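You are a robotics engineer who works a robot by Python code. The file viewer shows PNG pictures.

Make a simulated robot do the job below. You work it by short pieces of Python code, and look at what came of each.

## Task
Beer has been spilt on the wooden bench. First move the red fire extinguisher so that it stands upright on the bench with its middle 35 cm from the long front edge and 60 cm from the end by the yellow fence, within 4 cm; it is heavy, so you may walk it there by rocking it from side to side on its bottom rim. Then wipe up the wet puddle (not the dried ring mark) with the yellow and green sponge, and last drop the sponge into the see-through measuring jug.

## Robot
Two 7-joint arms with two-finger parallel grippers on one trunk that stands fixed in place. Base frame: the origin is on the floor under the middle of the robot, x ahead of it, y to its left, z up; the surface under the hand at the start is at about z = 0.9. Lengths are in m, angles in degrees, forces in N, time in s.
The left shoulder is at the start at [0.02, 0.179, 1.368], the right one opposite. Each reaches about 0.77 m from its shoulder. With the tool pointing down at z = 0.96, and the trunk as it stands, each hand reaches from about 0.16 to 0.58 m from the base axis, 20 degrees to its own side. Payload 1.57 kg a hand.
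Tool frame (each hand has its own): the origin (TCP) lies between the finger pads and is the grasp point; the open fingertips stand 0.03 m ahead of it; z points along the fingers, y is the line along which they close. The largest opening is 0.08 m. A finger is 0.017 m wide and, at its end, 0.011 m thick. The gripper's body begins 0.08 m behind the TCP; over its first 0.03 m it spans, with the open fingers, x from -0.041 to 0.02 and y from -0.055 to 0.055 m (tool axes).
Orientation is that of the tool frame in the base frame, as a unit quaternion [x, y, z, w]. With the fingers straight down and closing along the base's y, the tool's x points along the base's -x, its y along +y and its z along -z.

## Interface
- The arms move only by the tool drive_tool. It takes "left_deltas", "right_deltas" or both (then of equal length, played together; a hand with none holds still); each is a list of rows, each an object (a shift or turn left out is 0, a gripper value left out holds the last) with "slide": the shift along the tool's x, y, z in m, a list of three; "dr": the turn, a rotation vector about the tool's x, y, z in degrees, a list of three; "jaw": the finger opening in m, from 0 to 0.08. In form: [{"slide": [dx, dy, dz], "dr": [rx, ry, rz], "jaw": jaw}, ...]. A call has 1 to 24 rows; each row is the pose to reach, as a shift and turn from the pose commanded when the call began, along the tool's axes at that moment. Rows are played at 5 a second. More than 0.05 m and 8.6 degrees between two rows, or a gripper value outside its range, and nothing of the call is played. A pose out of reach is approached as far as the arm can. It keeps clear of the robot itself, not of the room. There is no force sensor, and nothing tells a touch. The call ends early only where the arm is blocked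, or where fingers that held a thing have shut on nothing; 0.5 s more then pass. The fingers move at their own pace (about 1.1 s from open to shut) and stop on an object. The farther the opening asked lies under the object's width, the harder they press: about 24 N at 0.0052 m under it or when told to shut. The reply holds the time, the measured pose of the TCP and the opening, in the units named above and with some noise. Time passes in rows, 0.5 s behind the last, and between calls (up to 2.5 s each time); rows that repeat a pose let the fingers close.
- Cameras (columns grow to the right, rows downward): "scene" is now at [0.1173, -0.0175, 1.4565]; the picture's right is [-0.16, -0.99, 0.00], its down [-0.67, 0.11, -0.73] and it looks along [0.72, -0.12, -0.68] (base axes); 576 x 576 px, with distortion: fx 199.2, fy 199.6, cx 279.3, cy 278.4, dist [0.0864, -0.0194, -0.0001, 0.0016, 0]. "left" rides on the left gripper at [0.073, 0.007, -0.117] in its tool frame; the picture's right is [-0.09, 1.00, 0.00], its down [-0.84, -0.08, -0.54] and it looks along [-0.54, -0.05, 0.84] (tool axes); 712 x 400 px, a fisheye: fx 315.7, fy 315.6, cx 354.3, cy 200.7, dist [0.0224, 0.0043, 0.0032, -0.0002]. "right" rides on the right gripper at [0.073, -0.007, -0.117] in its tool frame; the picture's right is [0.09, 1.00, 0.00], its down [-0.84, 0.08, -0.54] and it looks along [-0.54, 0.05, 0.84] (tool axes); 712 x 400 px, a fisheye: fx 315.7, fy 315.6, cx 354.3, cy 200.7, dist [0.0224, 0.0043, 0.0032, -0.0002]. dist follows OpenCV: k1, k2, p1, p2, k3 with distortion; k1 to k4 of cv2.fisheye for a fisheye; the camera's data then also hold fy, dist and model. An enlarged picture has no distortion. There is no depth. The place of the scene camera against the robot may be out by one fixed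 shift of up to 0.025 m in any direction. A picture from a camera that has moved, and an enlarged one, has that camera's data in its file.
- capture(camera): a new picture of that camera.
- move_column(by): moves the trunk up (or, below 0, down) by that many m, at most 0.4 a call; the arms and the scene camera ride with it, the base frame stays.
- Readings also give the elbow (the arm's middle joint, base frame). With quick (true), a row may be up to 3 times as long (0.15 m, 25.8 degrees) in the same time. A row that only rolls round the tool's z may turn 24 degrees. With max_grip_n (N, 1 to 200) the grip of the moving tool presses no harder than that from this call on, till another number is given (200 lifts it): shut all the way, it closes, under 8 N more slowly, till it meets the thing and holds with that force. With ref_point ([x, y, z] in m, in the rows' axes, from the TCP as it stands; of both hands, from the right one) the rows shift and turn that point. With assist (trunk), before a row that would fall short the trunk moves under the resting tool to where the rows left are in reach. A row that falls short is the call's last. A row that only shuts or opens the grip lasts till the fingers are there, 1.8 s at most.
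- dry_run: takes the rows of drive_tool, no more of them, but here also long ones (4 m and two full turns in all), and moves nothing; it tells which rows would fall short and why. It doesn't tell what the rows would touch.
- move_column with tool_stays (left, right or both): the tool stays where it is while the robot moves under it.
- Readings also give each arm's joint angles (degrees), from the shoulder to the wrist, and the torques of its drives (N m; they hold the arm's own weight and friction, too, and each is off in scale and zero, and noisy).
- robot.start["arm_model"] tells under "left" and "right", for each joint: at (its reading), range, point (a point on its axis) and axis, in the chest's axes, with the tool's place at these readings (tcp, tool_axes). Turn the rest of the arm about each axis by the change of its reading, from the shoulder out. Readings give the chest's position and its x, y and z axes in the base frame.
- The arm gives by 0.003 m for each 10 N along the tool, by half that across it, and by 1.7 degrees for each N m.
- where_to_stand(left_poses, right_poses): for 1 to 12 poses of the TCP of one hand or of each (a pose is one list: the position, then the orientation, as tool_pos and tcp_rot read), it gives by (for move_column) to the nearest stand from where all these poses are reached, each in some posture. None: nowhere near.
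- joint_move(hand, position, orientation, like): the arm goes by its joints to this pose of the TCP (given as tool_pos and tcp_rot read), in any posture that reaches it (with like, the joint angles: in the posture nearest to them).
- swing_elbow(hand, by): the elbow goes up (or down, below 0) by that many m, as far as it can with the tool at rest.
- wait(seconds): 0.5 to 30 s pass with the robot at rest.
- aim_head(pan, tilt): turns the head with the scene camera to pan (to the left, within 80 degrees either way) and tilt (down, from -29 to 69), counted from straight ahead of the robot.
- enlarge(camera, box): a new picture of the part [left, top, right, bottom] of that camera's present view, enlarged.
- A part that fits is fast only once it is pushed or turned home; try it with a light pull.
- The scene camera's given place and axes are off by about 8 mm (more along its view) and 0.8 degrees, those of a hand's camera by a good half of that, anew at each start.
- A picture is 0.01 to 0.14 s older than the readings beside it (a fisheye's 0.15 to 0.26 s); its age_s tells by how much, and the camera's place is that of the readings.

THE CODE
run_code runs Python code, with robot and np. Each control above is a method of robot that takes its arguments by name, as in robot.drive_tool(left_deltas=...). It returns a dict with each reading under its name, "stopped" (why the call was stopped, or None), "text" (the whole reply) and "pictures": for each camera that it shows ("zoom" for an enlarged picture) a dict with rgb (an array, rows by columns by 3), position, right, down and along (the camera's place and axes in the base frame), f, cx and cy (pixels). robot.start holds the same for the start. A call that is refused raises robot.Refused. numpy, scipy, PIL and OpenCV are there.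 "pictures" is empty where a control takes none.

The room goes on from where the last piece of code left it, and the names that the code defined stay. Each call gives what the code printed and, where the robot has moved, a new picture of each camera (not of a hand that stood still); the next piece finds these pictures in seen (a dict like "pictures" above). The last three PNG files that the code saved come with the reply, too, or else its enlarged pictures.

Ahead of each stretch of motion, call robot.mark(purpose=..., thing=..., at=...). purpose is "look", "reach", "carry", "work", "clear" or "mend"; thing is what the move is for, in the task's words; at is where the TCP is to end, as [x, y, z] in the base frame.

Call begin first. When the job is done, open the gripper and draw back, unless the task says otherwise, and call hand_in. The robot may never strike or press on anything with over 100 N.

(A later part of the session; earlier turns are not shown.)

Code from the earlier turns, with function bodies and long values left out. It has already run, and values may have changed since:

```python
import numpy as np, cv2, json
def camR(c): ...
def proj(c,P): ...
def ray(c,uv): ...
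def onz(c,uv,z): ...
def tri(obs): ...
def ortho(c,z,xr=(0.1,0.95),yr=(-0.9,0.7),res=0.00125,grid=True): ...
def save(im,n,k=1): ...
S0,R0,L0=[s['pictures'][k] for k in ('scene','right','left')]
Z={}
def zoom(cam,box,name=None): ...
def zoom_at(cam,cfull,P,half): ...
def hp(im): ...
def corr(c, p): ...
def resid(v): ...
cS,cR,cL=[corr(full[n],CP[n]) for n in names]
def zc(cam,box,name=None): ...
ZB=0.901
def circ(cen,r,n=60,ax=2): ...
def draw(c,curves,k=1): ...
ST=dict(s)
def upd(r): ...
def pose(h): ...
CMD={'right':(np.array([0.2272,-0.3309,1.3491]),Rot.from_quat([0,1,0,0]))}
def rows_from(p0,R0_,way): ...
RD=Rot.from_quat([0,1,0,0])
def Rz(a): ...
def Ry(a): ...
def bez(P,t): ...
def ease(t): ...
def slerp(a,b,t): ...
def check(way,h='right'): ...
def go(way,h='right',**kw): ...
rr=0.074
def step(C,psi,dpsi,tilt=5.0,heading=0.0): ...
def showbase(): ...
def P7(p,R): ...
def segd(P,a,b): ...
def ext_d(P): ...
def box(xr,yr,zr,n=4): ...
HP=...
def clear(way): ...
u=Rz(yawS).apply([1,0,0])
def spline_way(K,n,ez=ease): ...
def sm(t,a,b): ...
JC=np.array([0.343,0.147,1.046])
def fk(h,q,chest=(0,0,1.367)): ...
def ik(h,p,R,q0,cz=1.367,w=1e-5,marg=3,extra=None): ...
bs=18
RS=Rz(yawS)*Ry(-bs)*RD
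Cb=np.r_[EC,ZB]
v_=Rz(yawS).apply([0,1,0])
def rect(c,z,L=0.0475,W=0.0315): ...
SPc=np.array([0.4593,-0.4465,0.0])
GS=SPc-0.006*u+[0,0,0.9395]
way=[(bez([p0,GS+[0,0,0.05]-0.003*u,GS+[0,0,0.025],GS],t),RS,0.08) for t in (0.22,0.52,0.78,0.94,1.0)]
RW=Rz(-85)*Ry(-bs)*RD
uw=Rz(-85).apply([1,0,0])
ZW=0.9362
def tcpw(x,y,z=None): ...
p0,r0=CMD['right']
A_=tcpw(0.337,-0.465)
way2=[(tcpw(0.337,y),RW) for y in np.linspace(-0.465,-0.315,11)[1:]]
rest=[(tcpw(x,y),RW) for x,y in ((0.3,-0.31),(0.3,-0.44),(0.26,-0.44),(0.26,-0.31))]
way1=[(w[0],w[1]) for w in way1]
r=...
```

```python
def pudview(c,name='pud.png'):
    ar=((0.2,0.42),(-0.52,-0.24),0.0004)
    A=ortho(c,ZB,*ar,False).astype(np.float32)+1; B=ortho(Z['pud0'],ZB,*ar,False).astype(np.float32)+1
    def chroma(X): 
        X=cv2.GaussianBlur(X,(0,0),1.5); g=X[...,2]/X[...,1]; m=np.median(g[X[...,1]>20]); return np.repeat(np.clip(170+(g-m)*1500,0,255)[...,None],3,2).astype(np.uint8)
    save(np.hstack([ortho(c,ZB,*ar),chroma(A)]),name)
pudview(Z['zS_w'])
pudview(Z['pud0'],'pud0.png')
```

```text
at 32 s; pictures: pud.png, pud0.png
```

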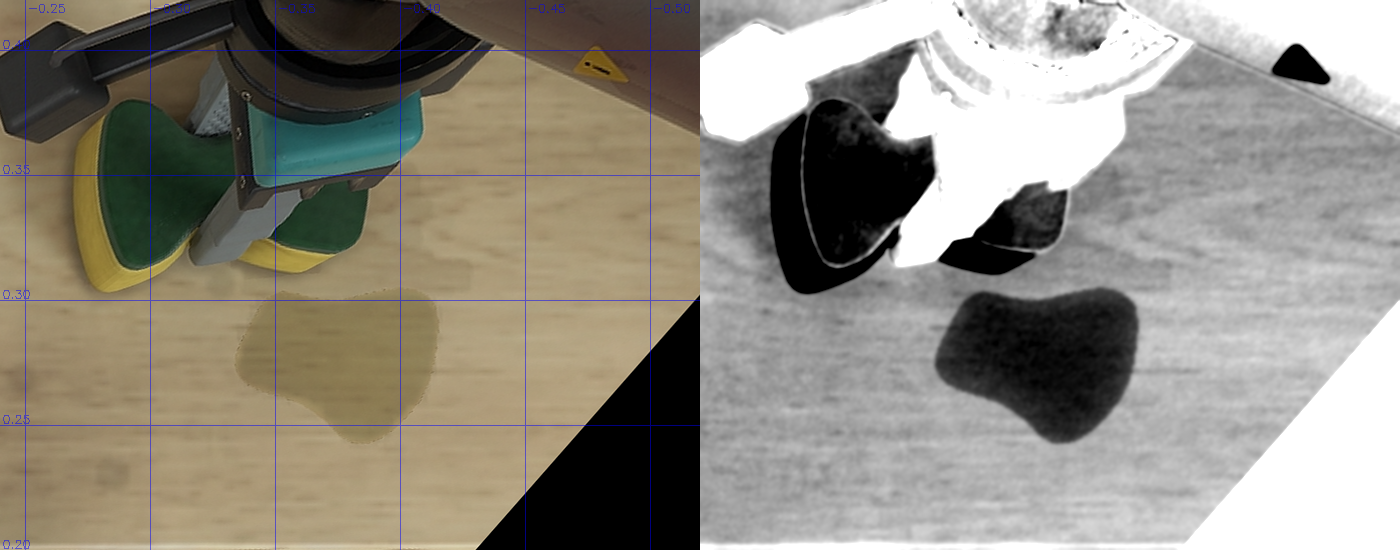

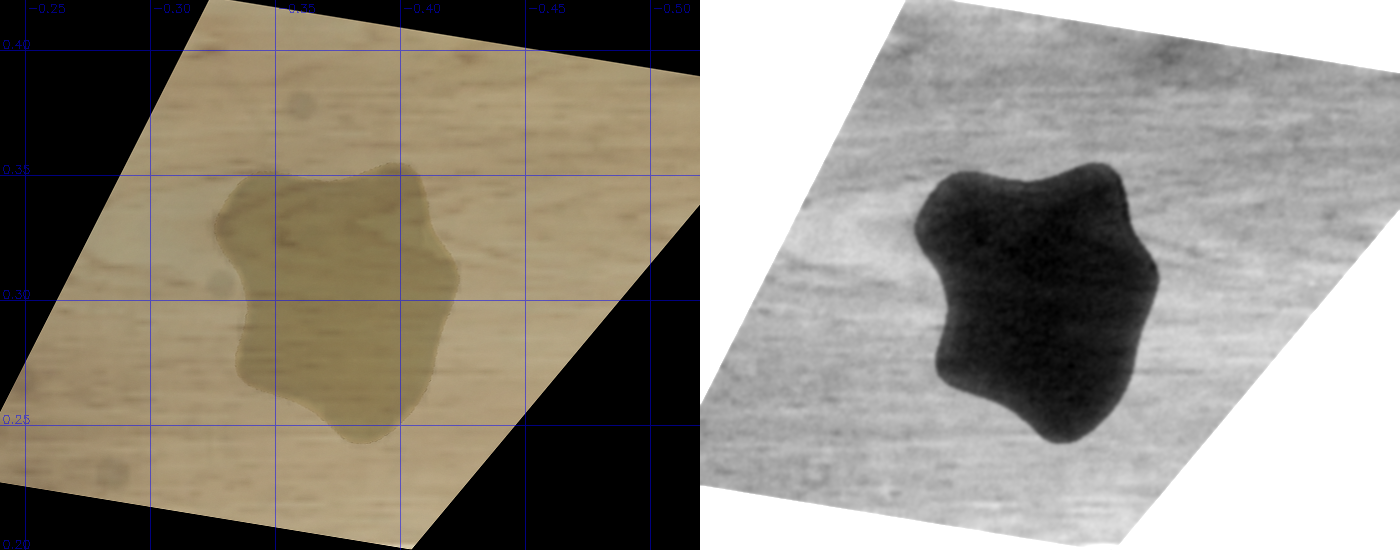

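```python
def poly_way(K,stepl):
    K=np.array(K,float); d=np.r_[0,np.cumsum(np.linalg.norm(np.diff(K,axis=0),axis=1))]; n=int(np.ceil(d[-1]/stepl))
    T=np.linspace(0,d[-1],n+1)[1:]; return np.stack([np.interp(T,d,K[:,i]) for i in range(K.shape[1])],1)
K=[(0.337,-0.315),(0.318,-0.312),(0.303,-0.32),(0.298,-0.335),(0.298,-0.42),(0.292,-0.434),(0.28,-0.44),(0.267,-0.434),(0.261,-0.42),(0.261,-0.37),(0.272,-0.315)]
way=[(tcpw(x,y),RW,0.035) for x,y in poly_way(K,0.0135)]
print(check(way))
robot.mark(purpose='work',thing='wet puddle',at=[float(x) for x in way[-1][0]])
r=go(way)
pudview(zc('scene',[335,310,460,420],'zS_w'))
```

```text
(23, np.float64(0.0131), 0)
t 36.9 pos [ 0.2728 -0.3093  0.9375] err [ 0.0013 -0.0003  0.0013] rot err [-0.1521  0.0083 -0.2451] jaw 0.0366
  q [35.9, 65.2, -77.0, 116.3, -138.7, 82.7, -36.0] tau [6.76, 4.5, 4.08, 2.39, 0.18, -0.48, 0.07] chest [0.0006, 0.0, 1.3678] elbow [0.1118, -0.4324, 1.25]
at 37 s; pictures: scene, right, zS_w.png, pud.png
```

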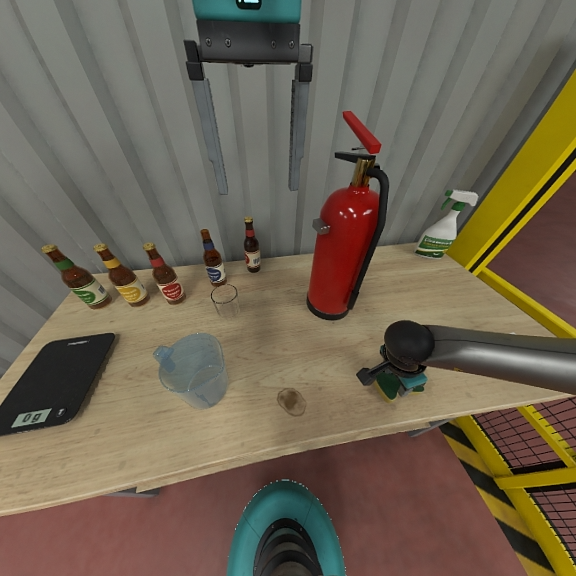

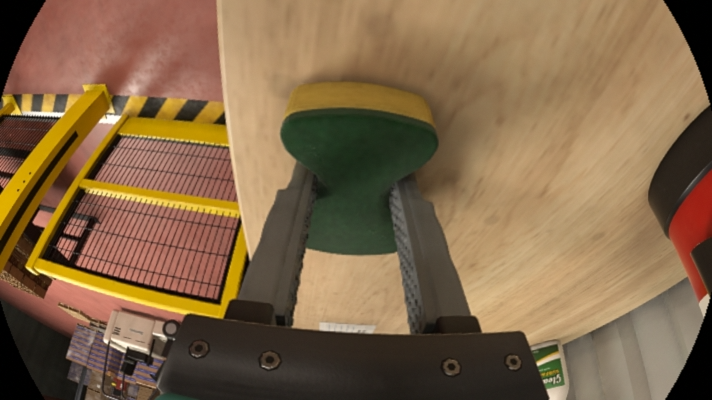

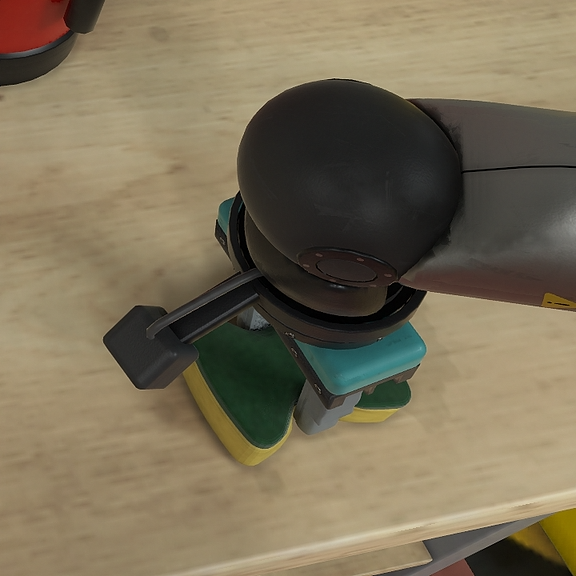

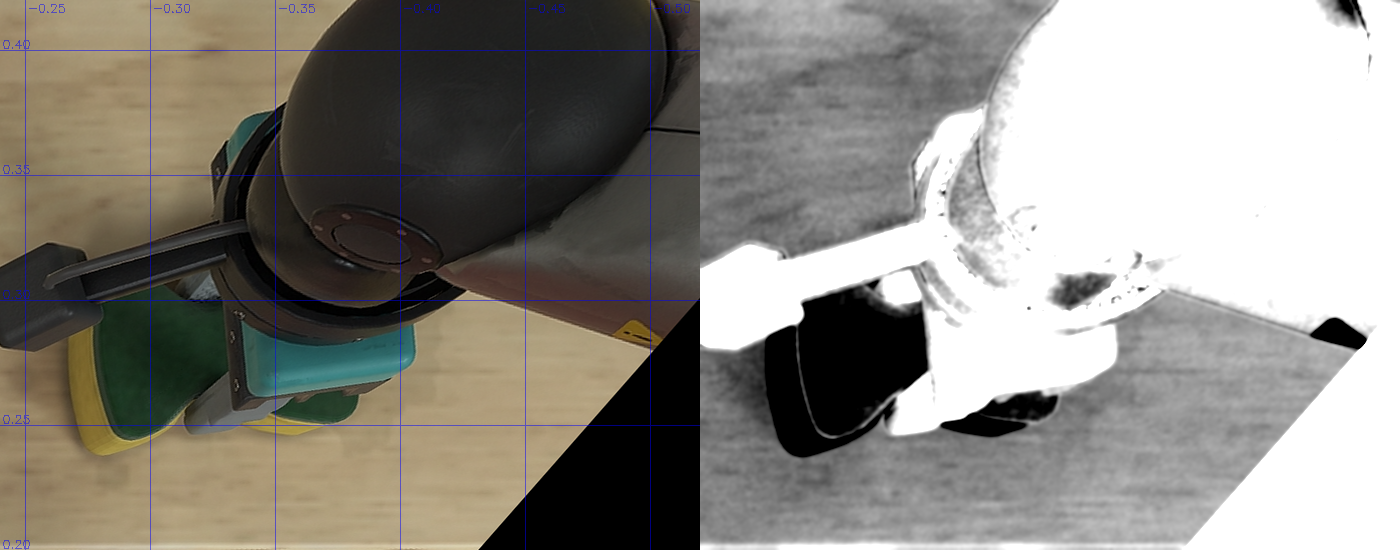

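```python
sp_t=RS.inv().apply(0.006*u+[0,0,-0.022])
spc_t=np.array([RS.inv().apply(0.006*u+[0,0,-0.022]+a*0.048*u+b*0.032*v_+[0,0,c*0.015]) for a in(-1,1) for b in(-1,1) for c in(-1,1)])
p0,r0=CMD['right']
plans={}
for yj in (-90,-105,-120):
    RJ=Rz(yj)*Ry(64)*RD
    o=RJ.apply(sp_t); DROP=np.array([JC[0]-o[0],JC[1]-o[1],1.078]); ABOVE=DROP+[0,0,0.05]
    n=16
    way=[(bez([p0,p0+[0.005,0.0,0.10],[0.32,-0.13,1.15],ABOVE+[-0.01,-0.10,0.015],ABOVE],ease(i/n)),slerp(r0,RJ,sm(i/n,0.1,1.0))) for i in range(1,n+1)]
    plans[yj]=(way,DROP,RJ)
    print(yj,DROP,check(way),clear(way).min(0),robot.dry_run(right_deltas=rows_from(p0,r0,way+[(DROP,RJ)]))['text'])
    q=np.array(ST['right_joint angles'])
    for w in way+[(DROP,RJ)]: q,e=ik('right',w[0],w[1],q)
    print(np.round(q),fk('right',q)[2][[3,5]])
for w in plans[-105][0]:
    S_=w[0]+w[1].apply(spc_t); C_=w[0]+w[1].apply(HP['cam']); print(w[0],'sponge low',S_[:,2].min().round(3),'ymax',S_[:,1].max().round(3),'cam top',C_[:,2].max().round(3))
```

```text
-90 [0.343 0.126 1.078] (16, np.float64(0.0463), np.float64(7.4)) [0.106  0.0871 0.0921 0.1465] every row is in reach
[ 41.  28. -67. 102. -93.  40. -45.] [[ 0.2032 -0.294   1.1699]
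 [ 0.343  -0.0627  1.1701]]
-105 [0.3376 0.1268 1.078 ] (16, np.float64(0.0463), np.float64(7.56)) [0.1058 0.1003 0.1009 0.1472] every row is in reach
[  33.   29.  -65.  113. -128.   35.  -11.] [[ 0.174  -0.2994  1.1492]
 [ 0.2887 -0.0555  1.1701]]
-120 [0.3325 0.1289 1.078 ] (16, np.float64(0.0465), np.float64(7.92)) [0.1056 0.1102 0.1075 0.1477] every row is in reach
[  21.   25.  -61.  121. -161.   44.   14.] [[ 0.1334 -0.2778  1.1159]
 [ 0.2382 -0.0346  1.1701]]
[ 0.2725 -0.3076  0.951 ] sponge low 0.914 ymax -0.263 cam top 1.119
[ 0.2746 -0.3019  0.9701] sponge low 0.932 ymax -0.257 cam top 1.14
[ 0.278  -0.2901  0.9924] sponge low 0.951 ymax -0.243 cam top 1.168
[ 0.2828 -0.2712  1.0168] sponge low 0.971 ymax -0.222 cam top 1.199
[ 0.2887 -0.2448  1.0417] sponge low 0.991 ymax -0.194 cam top 1.23
[ 0.2953 -0.2115  1.0657] sponge low 1.01 ymax -0.159 cam top 1.262
[ 0.3023 -0.1729  1.0872] sponge low 1.027 ymax -0.118 cam top 1.295
[ 0.3091 -0.1307  1.1051] sponge low 1.042 ymax -0.073 cam top 1.32
[ 0.3153 -0.0871  1.1187] sponge low 1.053 ymax -0.028 cam top 1.339
[ 0.3208 -0.0441  1.1279] sponge low 1.061 ymax 0.015 cam top 1.349
[ 0.3253 -0.0037  1.133 ] sponge low 1.066 ymax 0.055 cam top 1.351
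[0.329  0.0329 1.1348] sponge low 1.069 ymax 0.09 cam top 1.347
[0.3319 0.0646 1.1343] sponge low 1.07 ymax 0.12 cam top 1.339
[0.3342 0.0909 1.1324] sponge low 1.07 ymax 0.144 cam top 1.329
[0.3361 0.1116 1.1301] sponge low 1.07 ymax 0.162 cam top 1.319
[0.3376 0.1268 1.128 ] sponge low 1.069 ymax 0.176 cam top 1.31
at 37 s; pictures: scene
```

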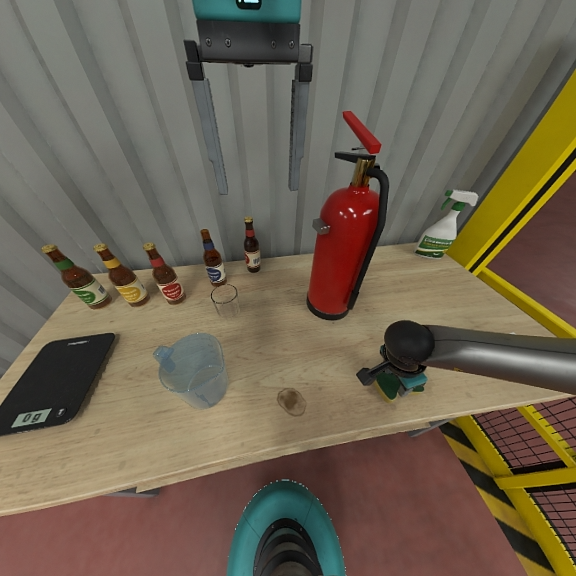

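```python
way,DROP,RJ=plans[-105]
robot.mark(purpose='carry',thing='yellow and green sponge',at=[float(x) for x in DROP])
r=go(way)
pudview(zc('left',[100,0,260,110]))
j1=zc('scene',[125,285,255,415]); j2=zc('left',[390,0,540,100])
save(np.hstack([cv2.resize(j1['rgb'],(712,712)),j2['rgb']]),'jug.png')
```

```text
t 40.4 pos [0.3378 0.128  1.1259] err [ 0.0002  0.0012 -0.0021] rot err [-0.1792  0.0048 -0.1524] jaw 0.0365
  q [33.3, 27.6, -58.9, 119.5, -128.6, 45.3, -6.8] tau [8.59, 0.77, 4.36, 4.42, 0.04, -0.87, 0.08] chest [0.0008, 0.0001, 1.3678] elbow [0.1815, -0.2934, 1.1501]
at 40 s; pictures: scene, right, pud.png, jug.png
```

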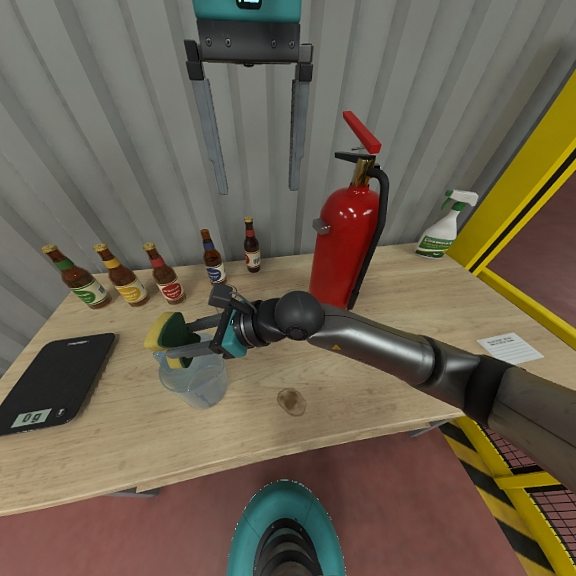

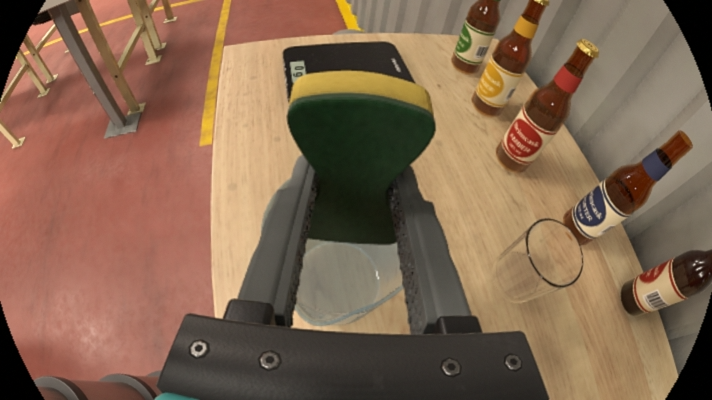

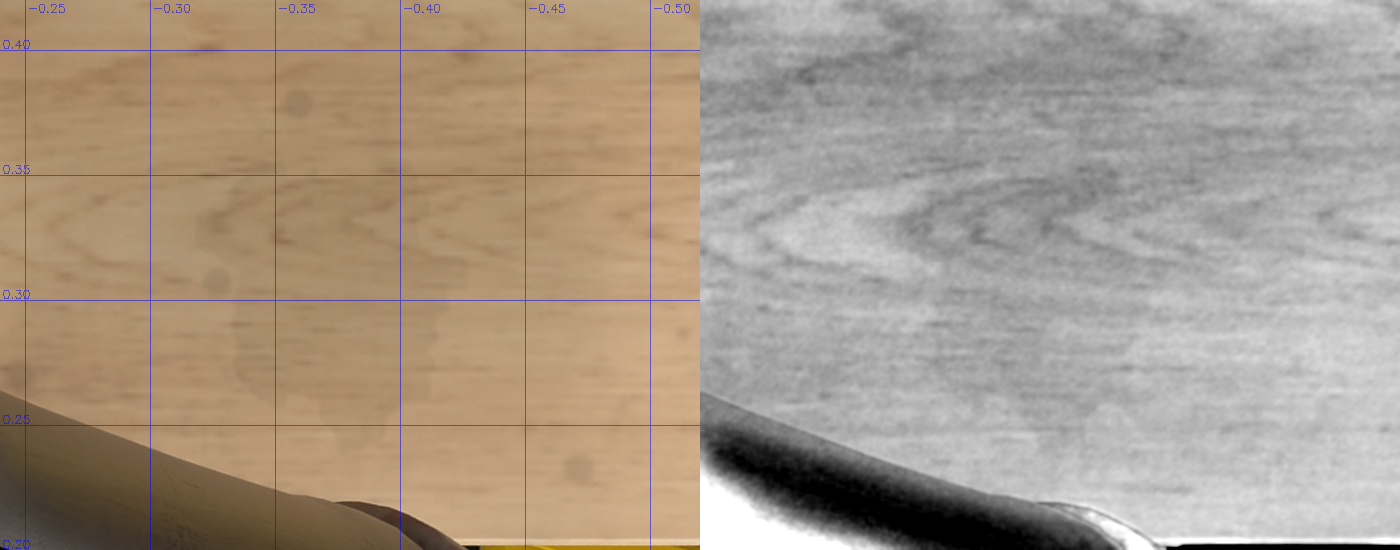

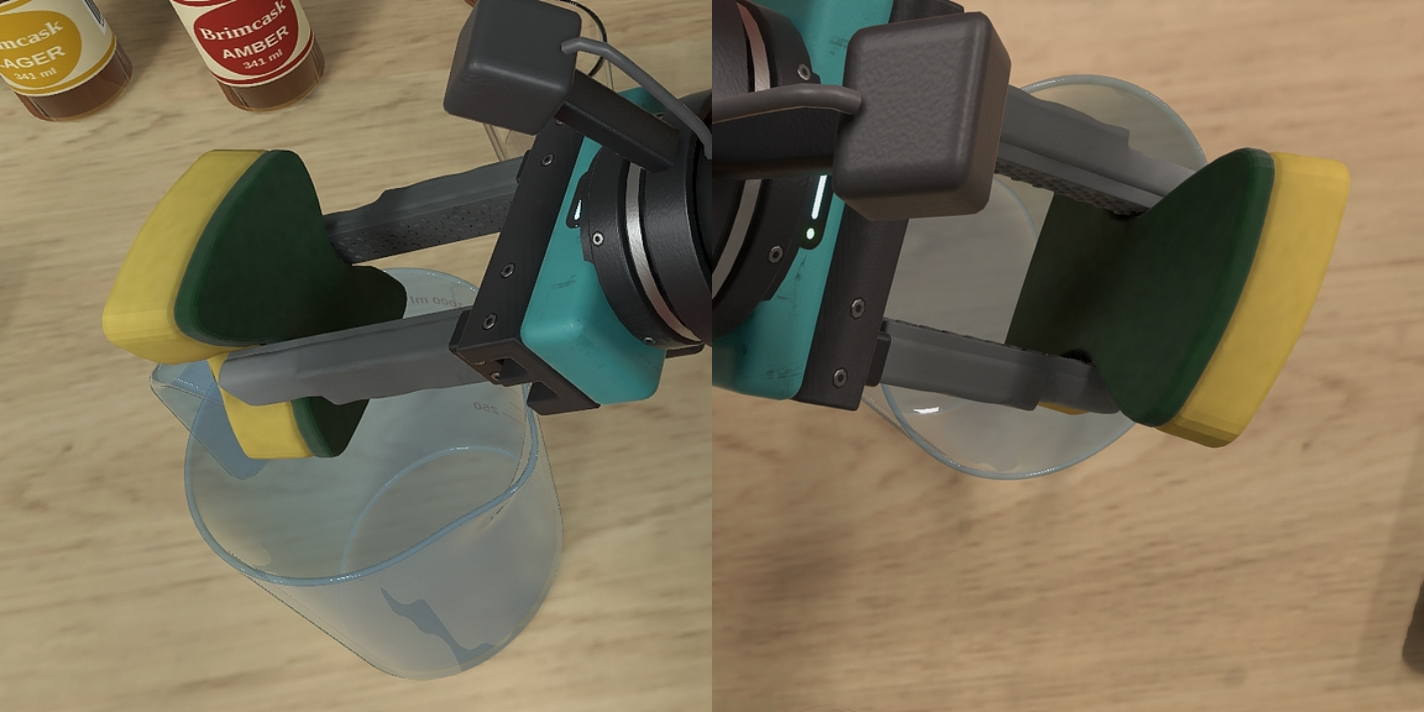

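```python
ar=((0.22,0.38),(-0.46,-0.29),0.00025)
def avg_ortho(cam,box,n=4):
    return np.mean([ortho(zc(cam,box),ZB,*ar,False).astype(np.float32) for i in range(n)],0)
uv=proj(cL,np.array([[0.22,-0.46,ZB],[0.38,-0.29,ZB],[0.38,-0.46,ZB]])); print(uv)
A1=avg_ortho('left',[130,0,230,95])
def enh(A,g=6):
    L=np.log(cv2.GaussianBlur(A,(0,0),2)+1); H,W=L.shape[:2]; Y,X=np.mgrid[:H,:W]
    m=A[...,0]>140; D=np.stack([np.ones(H*W),X.ravel(),Y.ravel()],1)
    co=np.linalg.lstsq(D[m.ravel()],L.reshape(-1,3)[m.ravel()],rcond=None)[0]
    return L-(D@co).reshape(H,W,3)
E1=enh(A1)
save(np.hstack([A1.astype(np.uint8),np.clip(128+E1*1300,0,255).astype(np.uint8)]),'film.png')
```

```text
[[130.4667  15.4001]
 [215.7722  69.7676]
 [147.9051  87.0699]]
at 40 s; pictures: film.png
```

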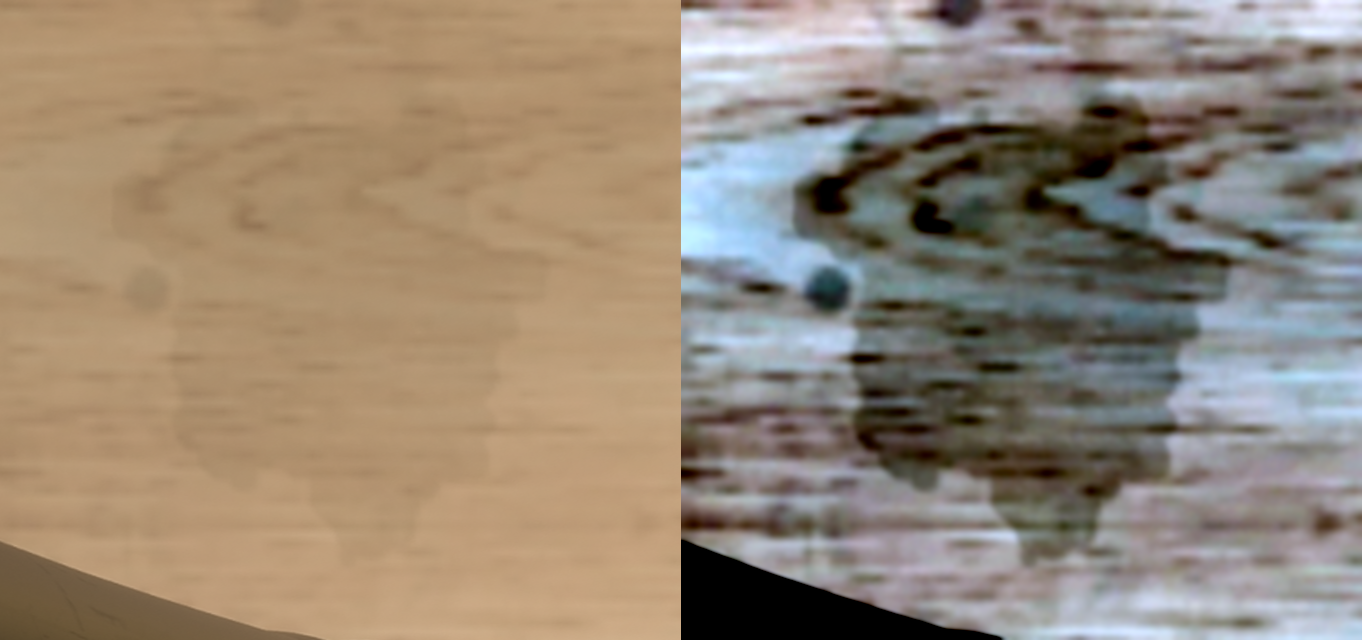

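```python
Lg=np.log(A1+1)
for x in np.arange(0.35,0.24,-0.008):
    i=int((0.38-x)/0.00025); row=Lg[i-8:i+8].mean(0); g=row.mean(1); w_=22
    st=np.array([g[j+6:j+6+w_].mean()-g[j-6-w_:j-6].mean() if 40<j<640 else 0 for j in range(len(g))])
    jl=np.argmin(st[:380]); jr=380+np.argmax(st[380:])
    print(f'x {x:.3f} left step {st[jl]:.3f} at y {-0.29-jl*0.00025:.3f}  right step {st[jr]:.3f} at y {-0.29-jr*0.00025:.3f}', (row[jr+6:jr+6+w_].mean(0)-row[jr-6-w_:jr-6].mean(0)).round(3))
p,R=pose('right'); S_=p+R.apply(spc_t)
cur=[S_[[0,1,3,2,0]],S_[[4,5,7,6,4]],circ(JC,0.058)]
save(np.hstack([cv2.resize(draw(j1,cur),(712,712)),draw(j2,cur)]),'jug.png')
```

```text
x 0.350 left step -0.068 at y -0.319  right step 0.036 at y -0.406 [0.035 0.029 0.044]
x 0.342 left step -0.100 at y -0.330  right step 0.075 at y -0.411 [0.064 0.074 0.088]
x 0.334 left step -0.121 at y -0.322  right step 0.064 at y -0.411 [0.05  0.064 0.077]
x 0.326 left step -0.132 at y -0.347  right step 0.072 at y -0.392 [0.042 0.073 0.101]
x 0.318 left step -0.055 at y -0.327  right step 0.054 at y -0.445 [0.04  0.058 0.065]
x 0.310 left step -0.082 at y -0.323  right step 0.041 at y -0.427 [0.039 0.035 0.047]
x 0.302 left step -0.046 at y -0.322  right step 0.053 at y -0.418 [0.05  0.048 0.06 ]
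x 0.294 left step -0.061 at y -0.333  right step 0.053 at y -0.416 [0.049 0.053 0.056]
x 0.286 left step -0.031 at y -0.334  right step 0.076 at y -0.416 [0.068 0.073 0.088]
x 0.278 left step -0.056 at y -0.336  right step 0.041 at y -0.411 [0.041 0.035 0.047]
x 0.270 left step -0.065 at y -0.332  right step 0.044 at y -0.411 [0.041 0.042 0.05 ]
x 0.262 left step -0.043 at y -0.341  right step 0.048 at y -0.410 [0.043 0.046 0.054]
x 0.254 left step -0.040 at y -0.368  right step 0.060 at y -0.397 [0.055 0.055 0.07 ]
x 0.246 left step -0.058 at y -0.375  right step 0.048 at y -0.392 [0.044 0.045 0.056]
at 40 s; pictures: jug.png
```

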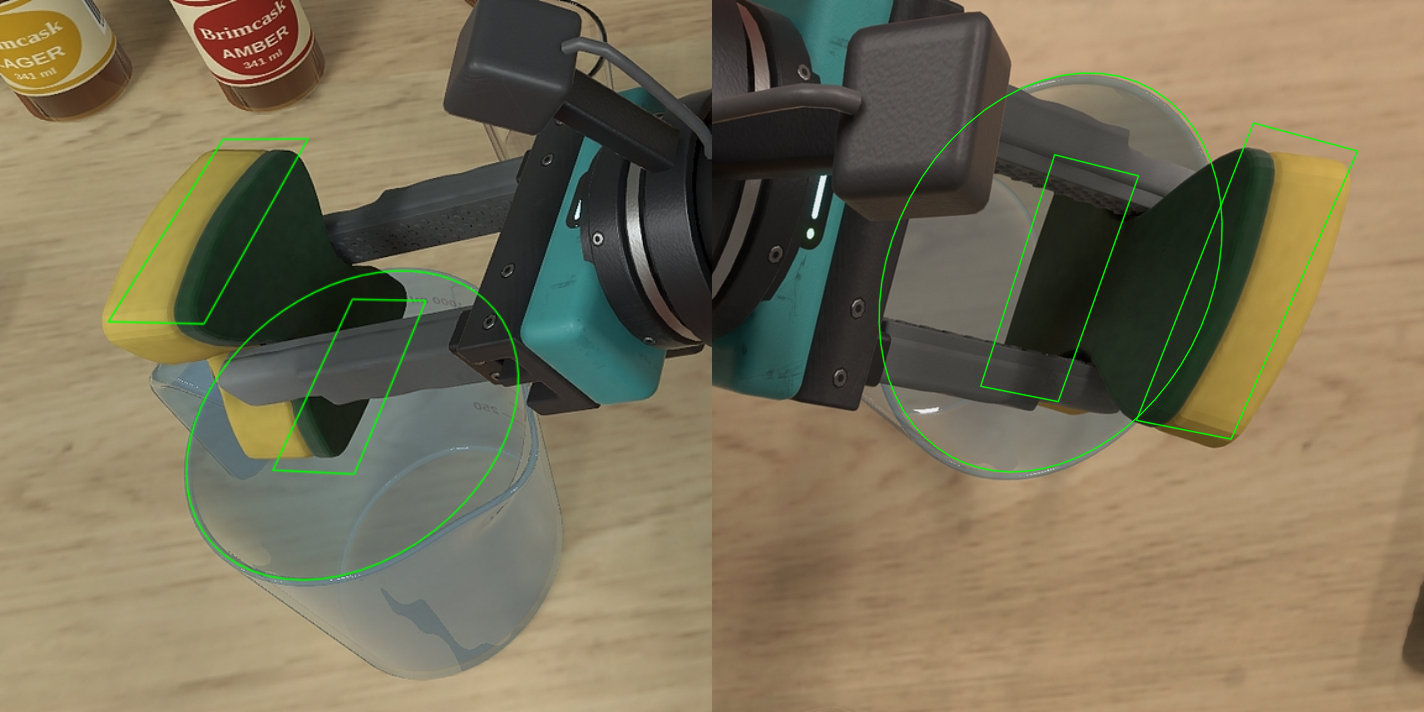

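```python
DROP=DROP+[0,-0.004,0.002]
p0,r0=CMD['right']
robot.mark(purpose='carry',thing='yellow and green sponge',at=[float(x) for x in DROP])
r=go([(p0+(DROP-p0)*t,RJ) for t in (0.35,0.75,1.0)])
if r['stopped'] is None:
    robot.mark(purpose='clear',thing='yellow and green sponge',at=[float(x) for x in DROP])
    r=go([(DROP,RJ,0.08)])
j1=zc('scene',[125,285,255,415]); j2=zc('left',[390,0,540,100])
save(np.hstack([cv2.resize(draw(j1,[circ(JC,0.058)]),(712,712)),draw(j2,[circ(JC,0.058)])]),'jug.png')
```

```text
t 41.5 pos [0.3379 0.123  1.0787] err [ 0.0003  0.0002 -0.0013] rot err [-0.1792  0.0048 -0.1524] jaw 0.0365
  q [29.6, 28.7, -61.5, 113.8, -127.3, 37.9, -13.9] tau [8.44, 0.12, 4.08, 4.49, 0.12, -0.88, 0.07] chest [0.0007, -0.0002, 1.3678] elbow [0.1632, -0.2979, 1.1453]
t 42.2 pos [0.3364 0.1224 1.0805] err [-0.0012 -0.0004  0.0005] rot err [-0.1792  0.0048 -0.1524] jaw 0.0796
  q [29.6, 28.7, -61.5, 113.9, -127.3, 38.1, -13.8] tau [8.81, 0.88, 4.23, 4.7, 0.17, -0.72, 0.11] chest [0.0007, -0.0001, 1.3678] elbow [0.1632, -0.2979, 1.1453]
at 43 s; pictures: scene, right, jug.png
```

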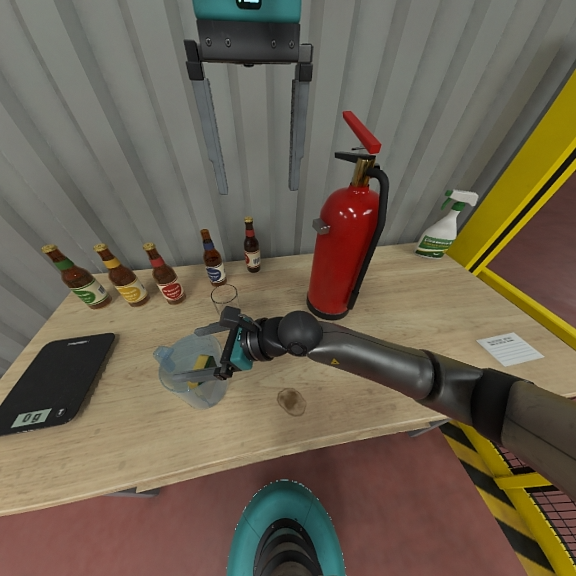

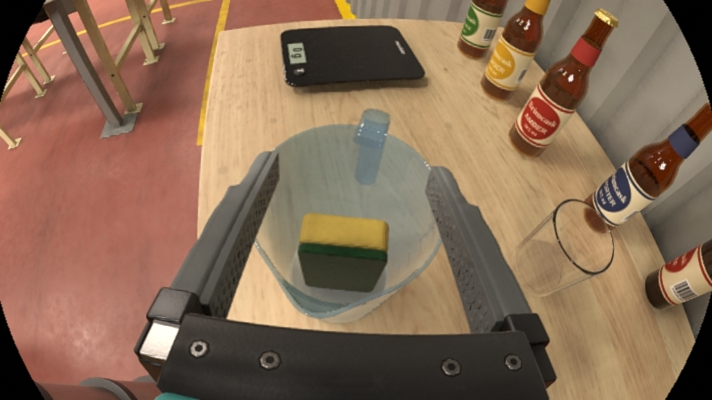

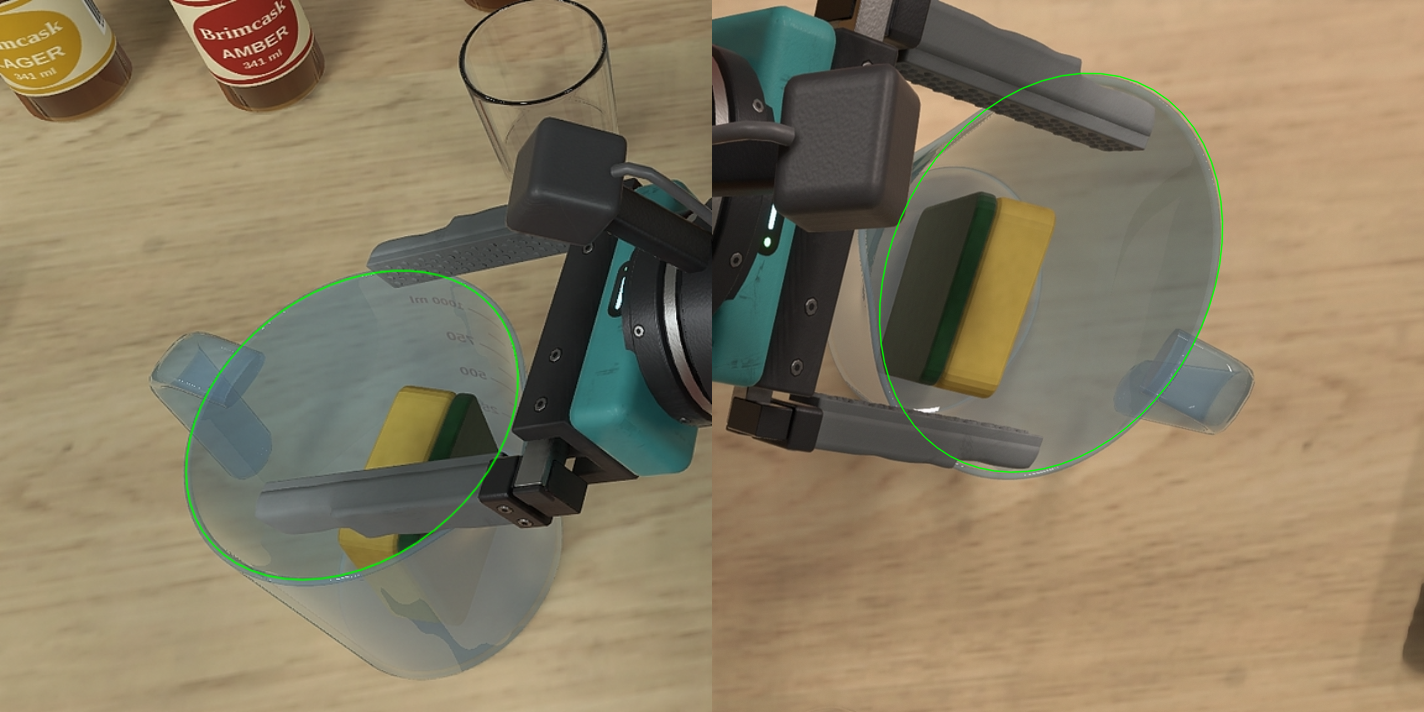

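```python
p0,r0=CMD['right']
END=np.array([0.315,-0.01,1.14]); RE=Rz(-100)*Ry(55)*RD
way=[(bez([p0,p0+[-0.008,-0.04,0.05],END],t),slerp(r0,RE,t),0.08) for t in (0.16,0.4,0.65,0.86,1.0)]
dr=robot.dry_run(right_deltas=rows_from(p0,r0,way))['text']; print(check(way),clear(way).min(0),dr)
if 'every row' in dr:
    robot.mark(purpose='clear',thing='see-through measuring jug',at=[float(x) for x in END])
    r=go(way)
A2=avg_ortho('left',[130,0,230,95])
save(np.hstack([A2.astype(np.uint8),np.clip(128+enh(A2)*1300,0,255).astype(np.uint8)]),'film.png')
showbase()
now=robot.capture(camera='scene')['pictures']['scene']
save(np.hstack([S0['rgb'],now['rgb']]),'cmp.png',1.5)
```

```text
(5, np.float64(0.0373), np.float64(2.57)) [0.1735 0.1196 0.1543 0.1716] every row is in reach
t 44.0 pos [ 0.3154 -0.0088  1.1418] err [0.0004 0.0012 0.0018] rot err [-0.0679 -0.1915 -0.1625] jaw 0.0796
  q [37.5, 55.9, -54.4, 130.8, -99.1, 46.4, -22.4] tau [8.03, 3.65, 4.94, 2.4, 0.33, -0.65, 0.08] chest [-0.0007, 0.0001, 1.3669] elbow [0.1404, -0.4048, 1.2353]
at 44 s; pictures: scene, right, film.png, base.png, cmp.png
```

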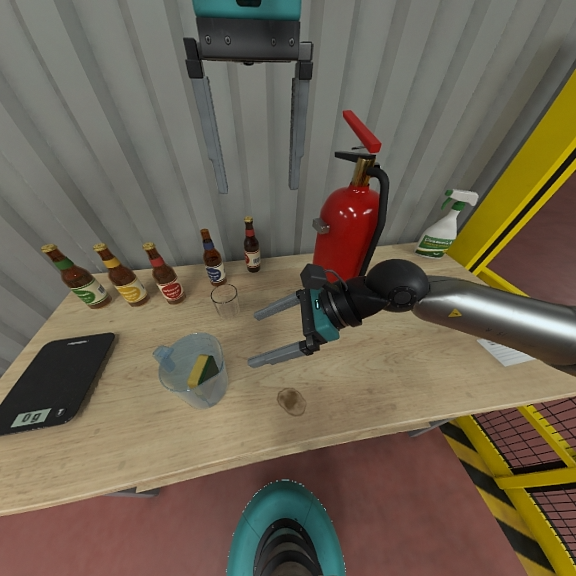

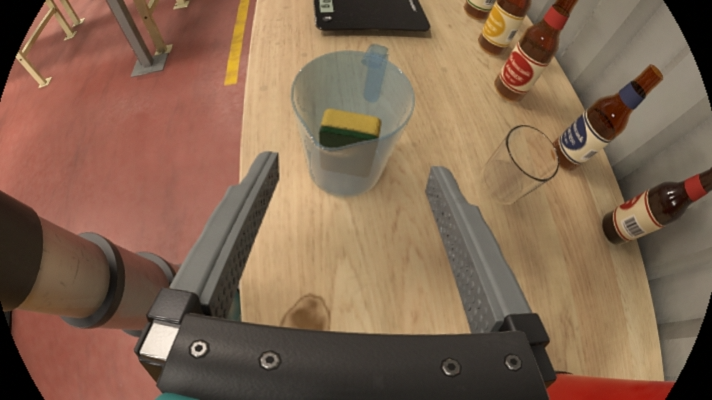

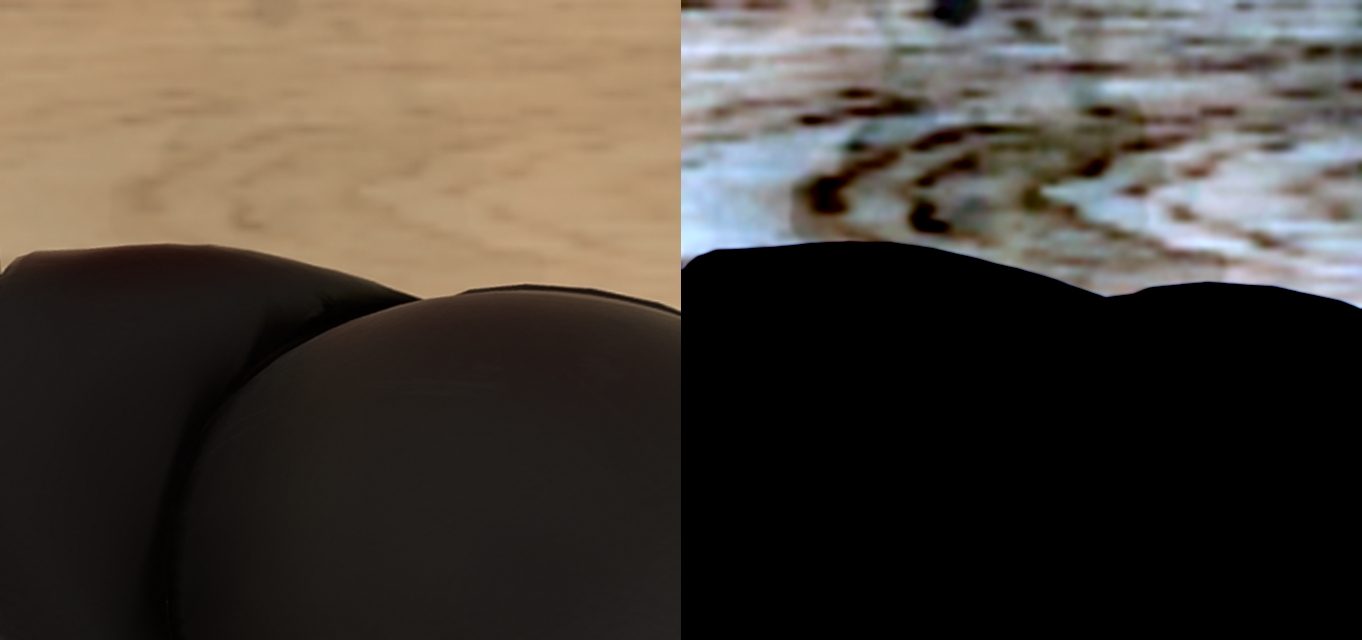

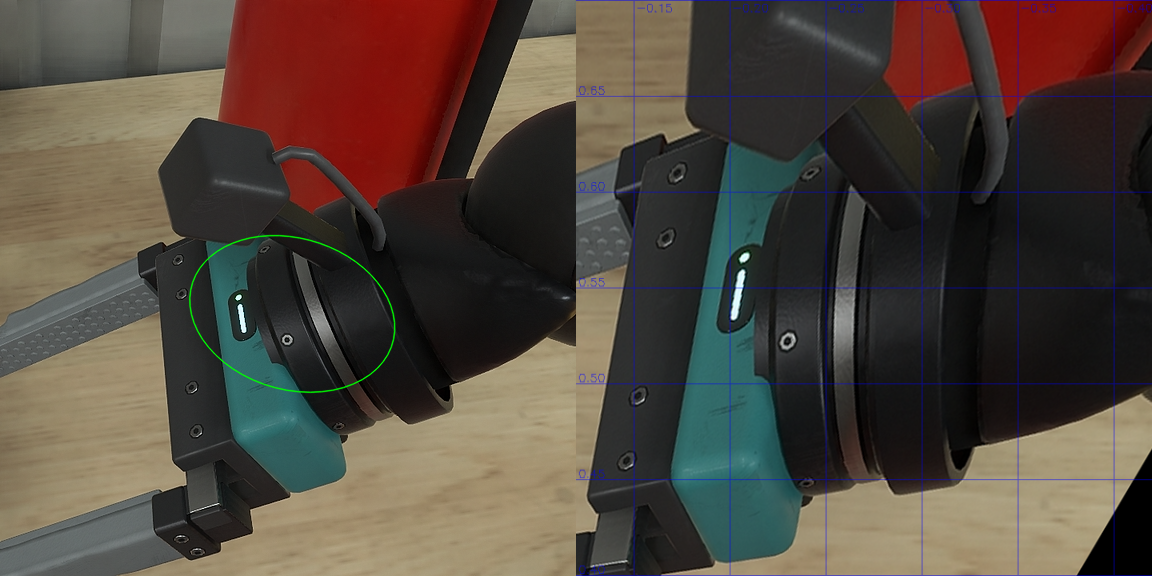

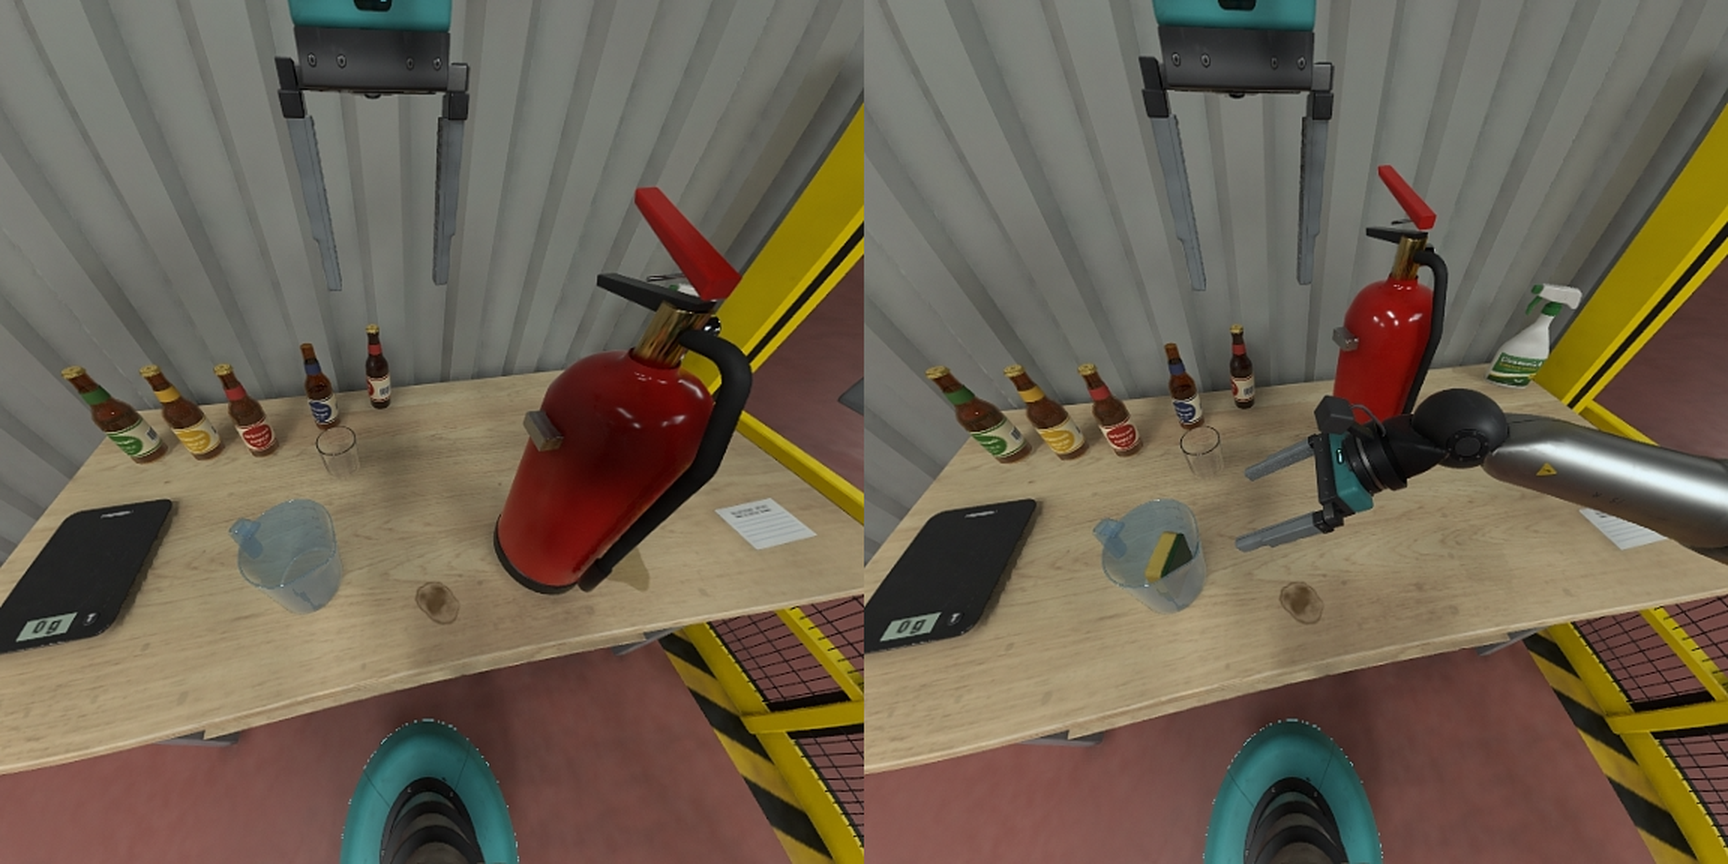

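```python
c=zc('scene',[230,325,460,440]); save(ortho(c,ZB,(0.18,0.44),(-0.54,0.08),0.0005),'last.png')
pudview(zc('scene',[350,325,460,420]))
c=zc('left',[150,70,300,220]); save(draw(c,[circ(Cb,rr)]),'base.png')
```

```text
at 44 s; pictures: last.png, pud.png, base.png
```

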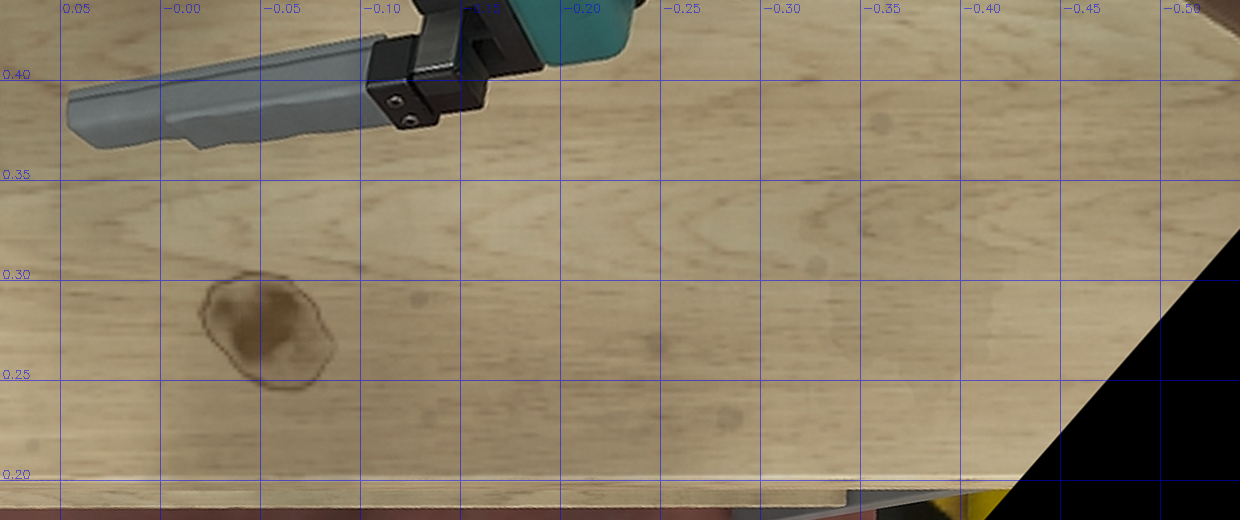

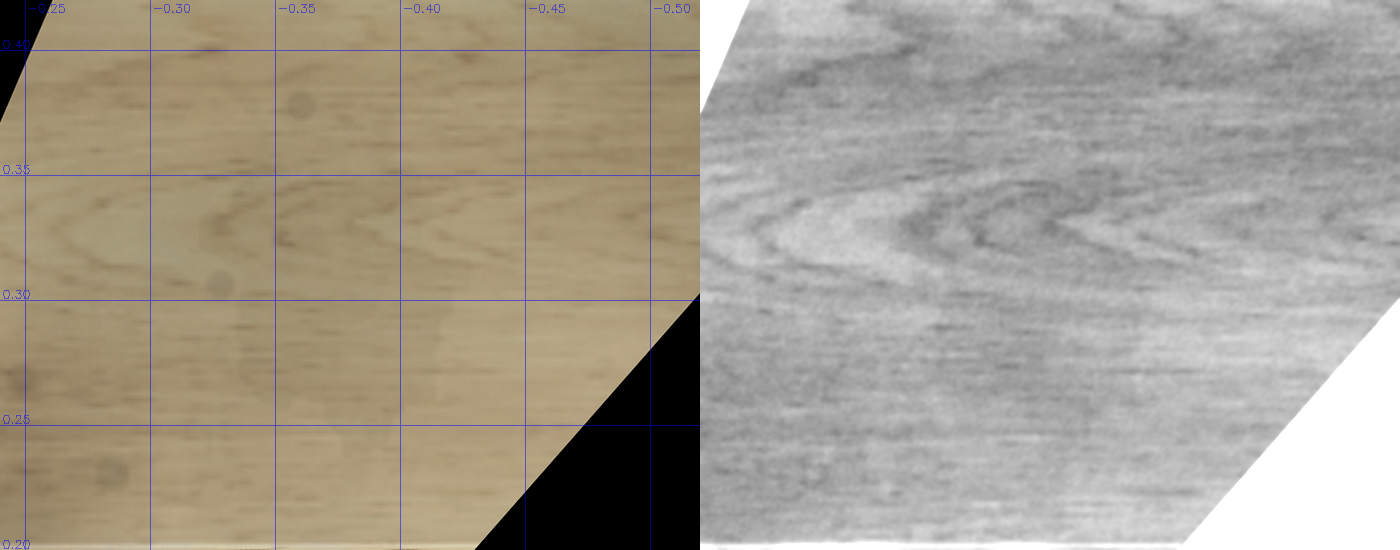

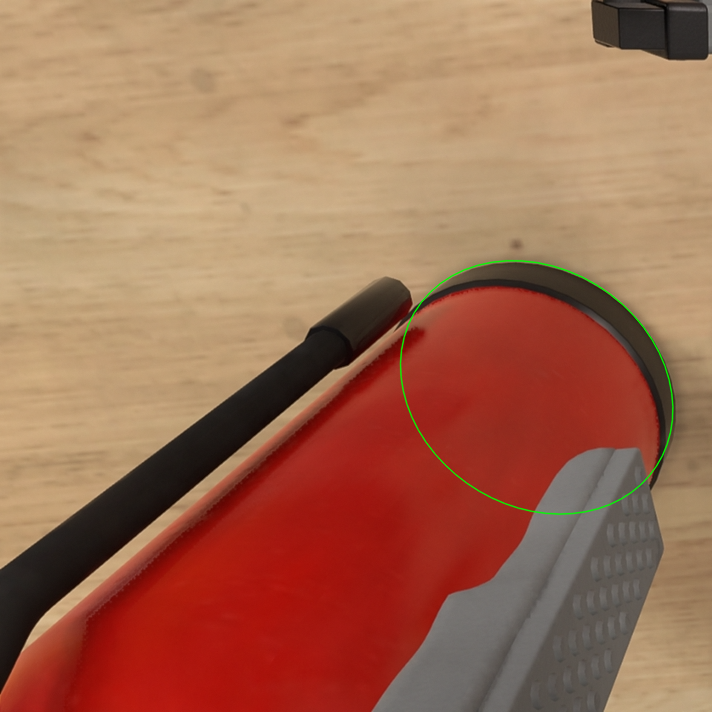

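Request:
hand_in()

```text
Handed in.
```

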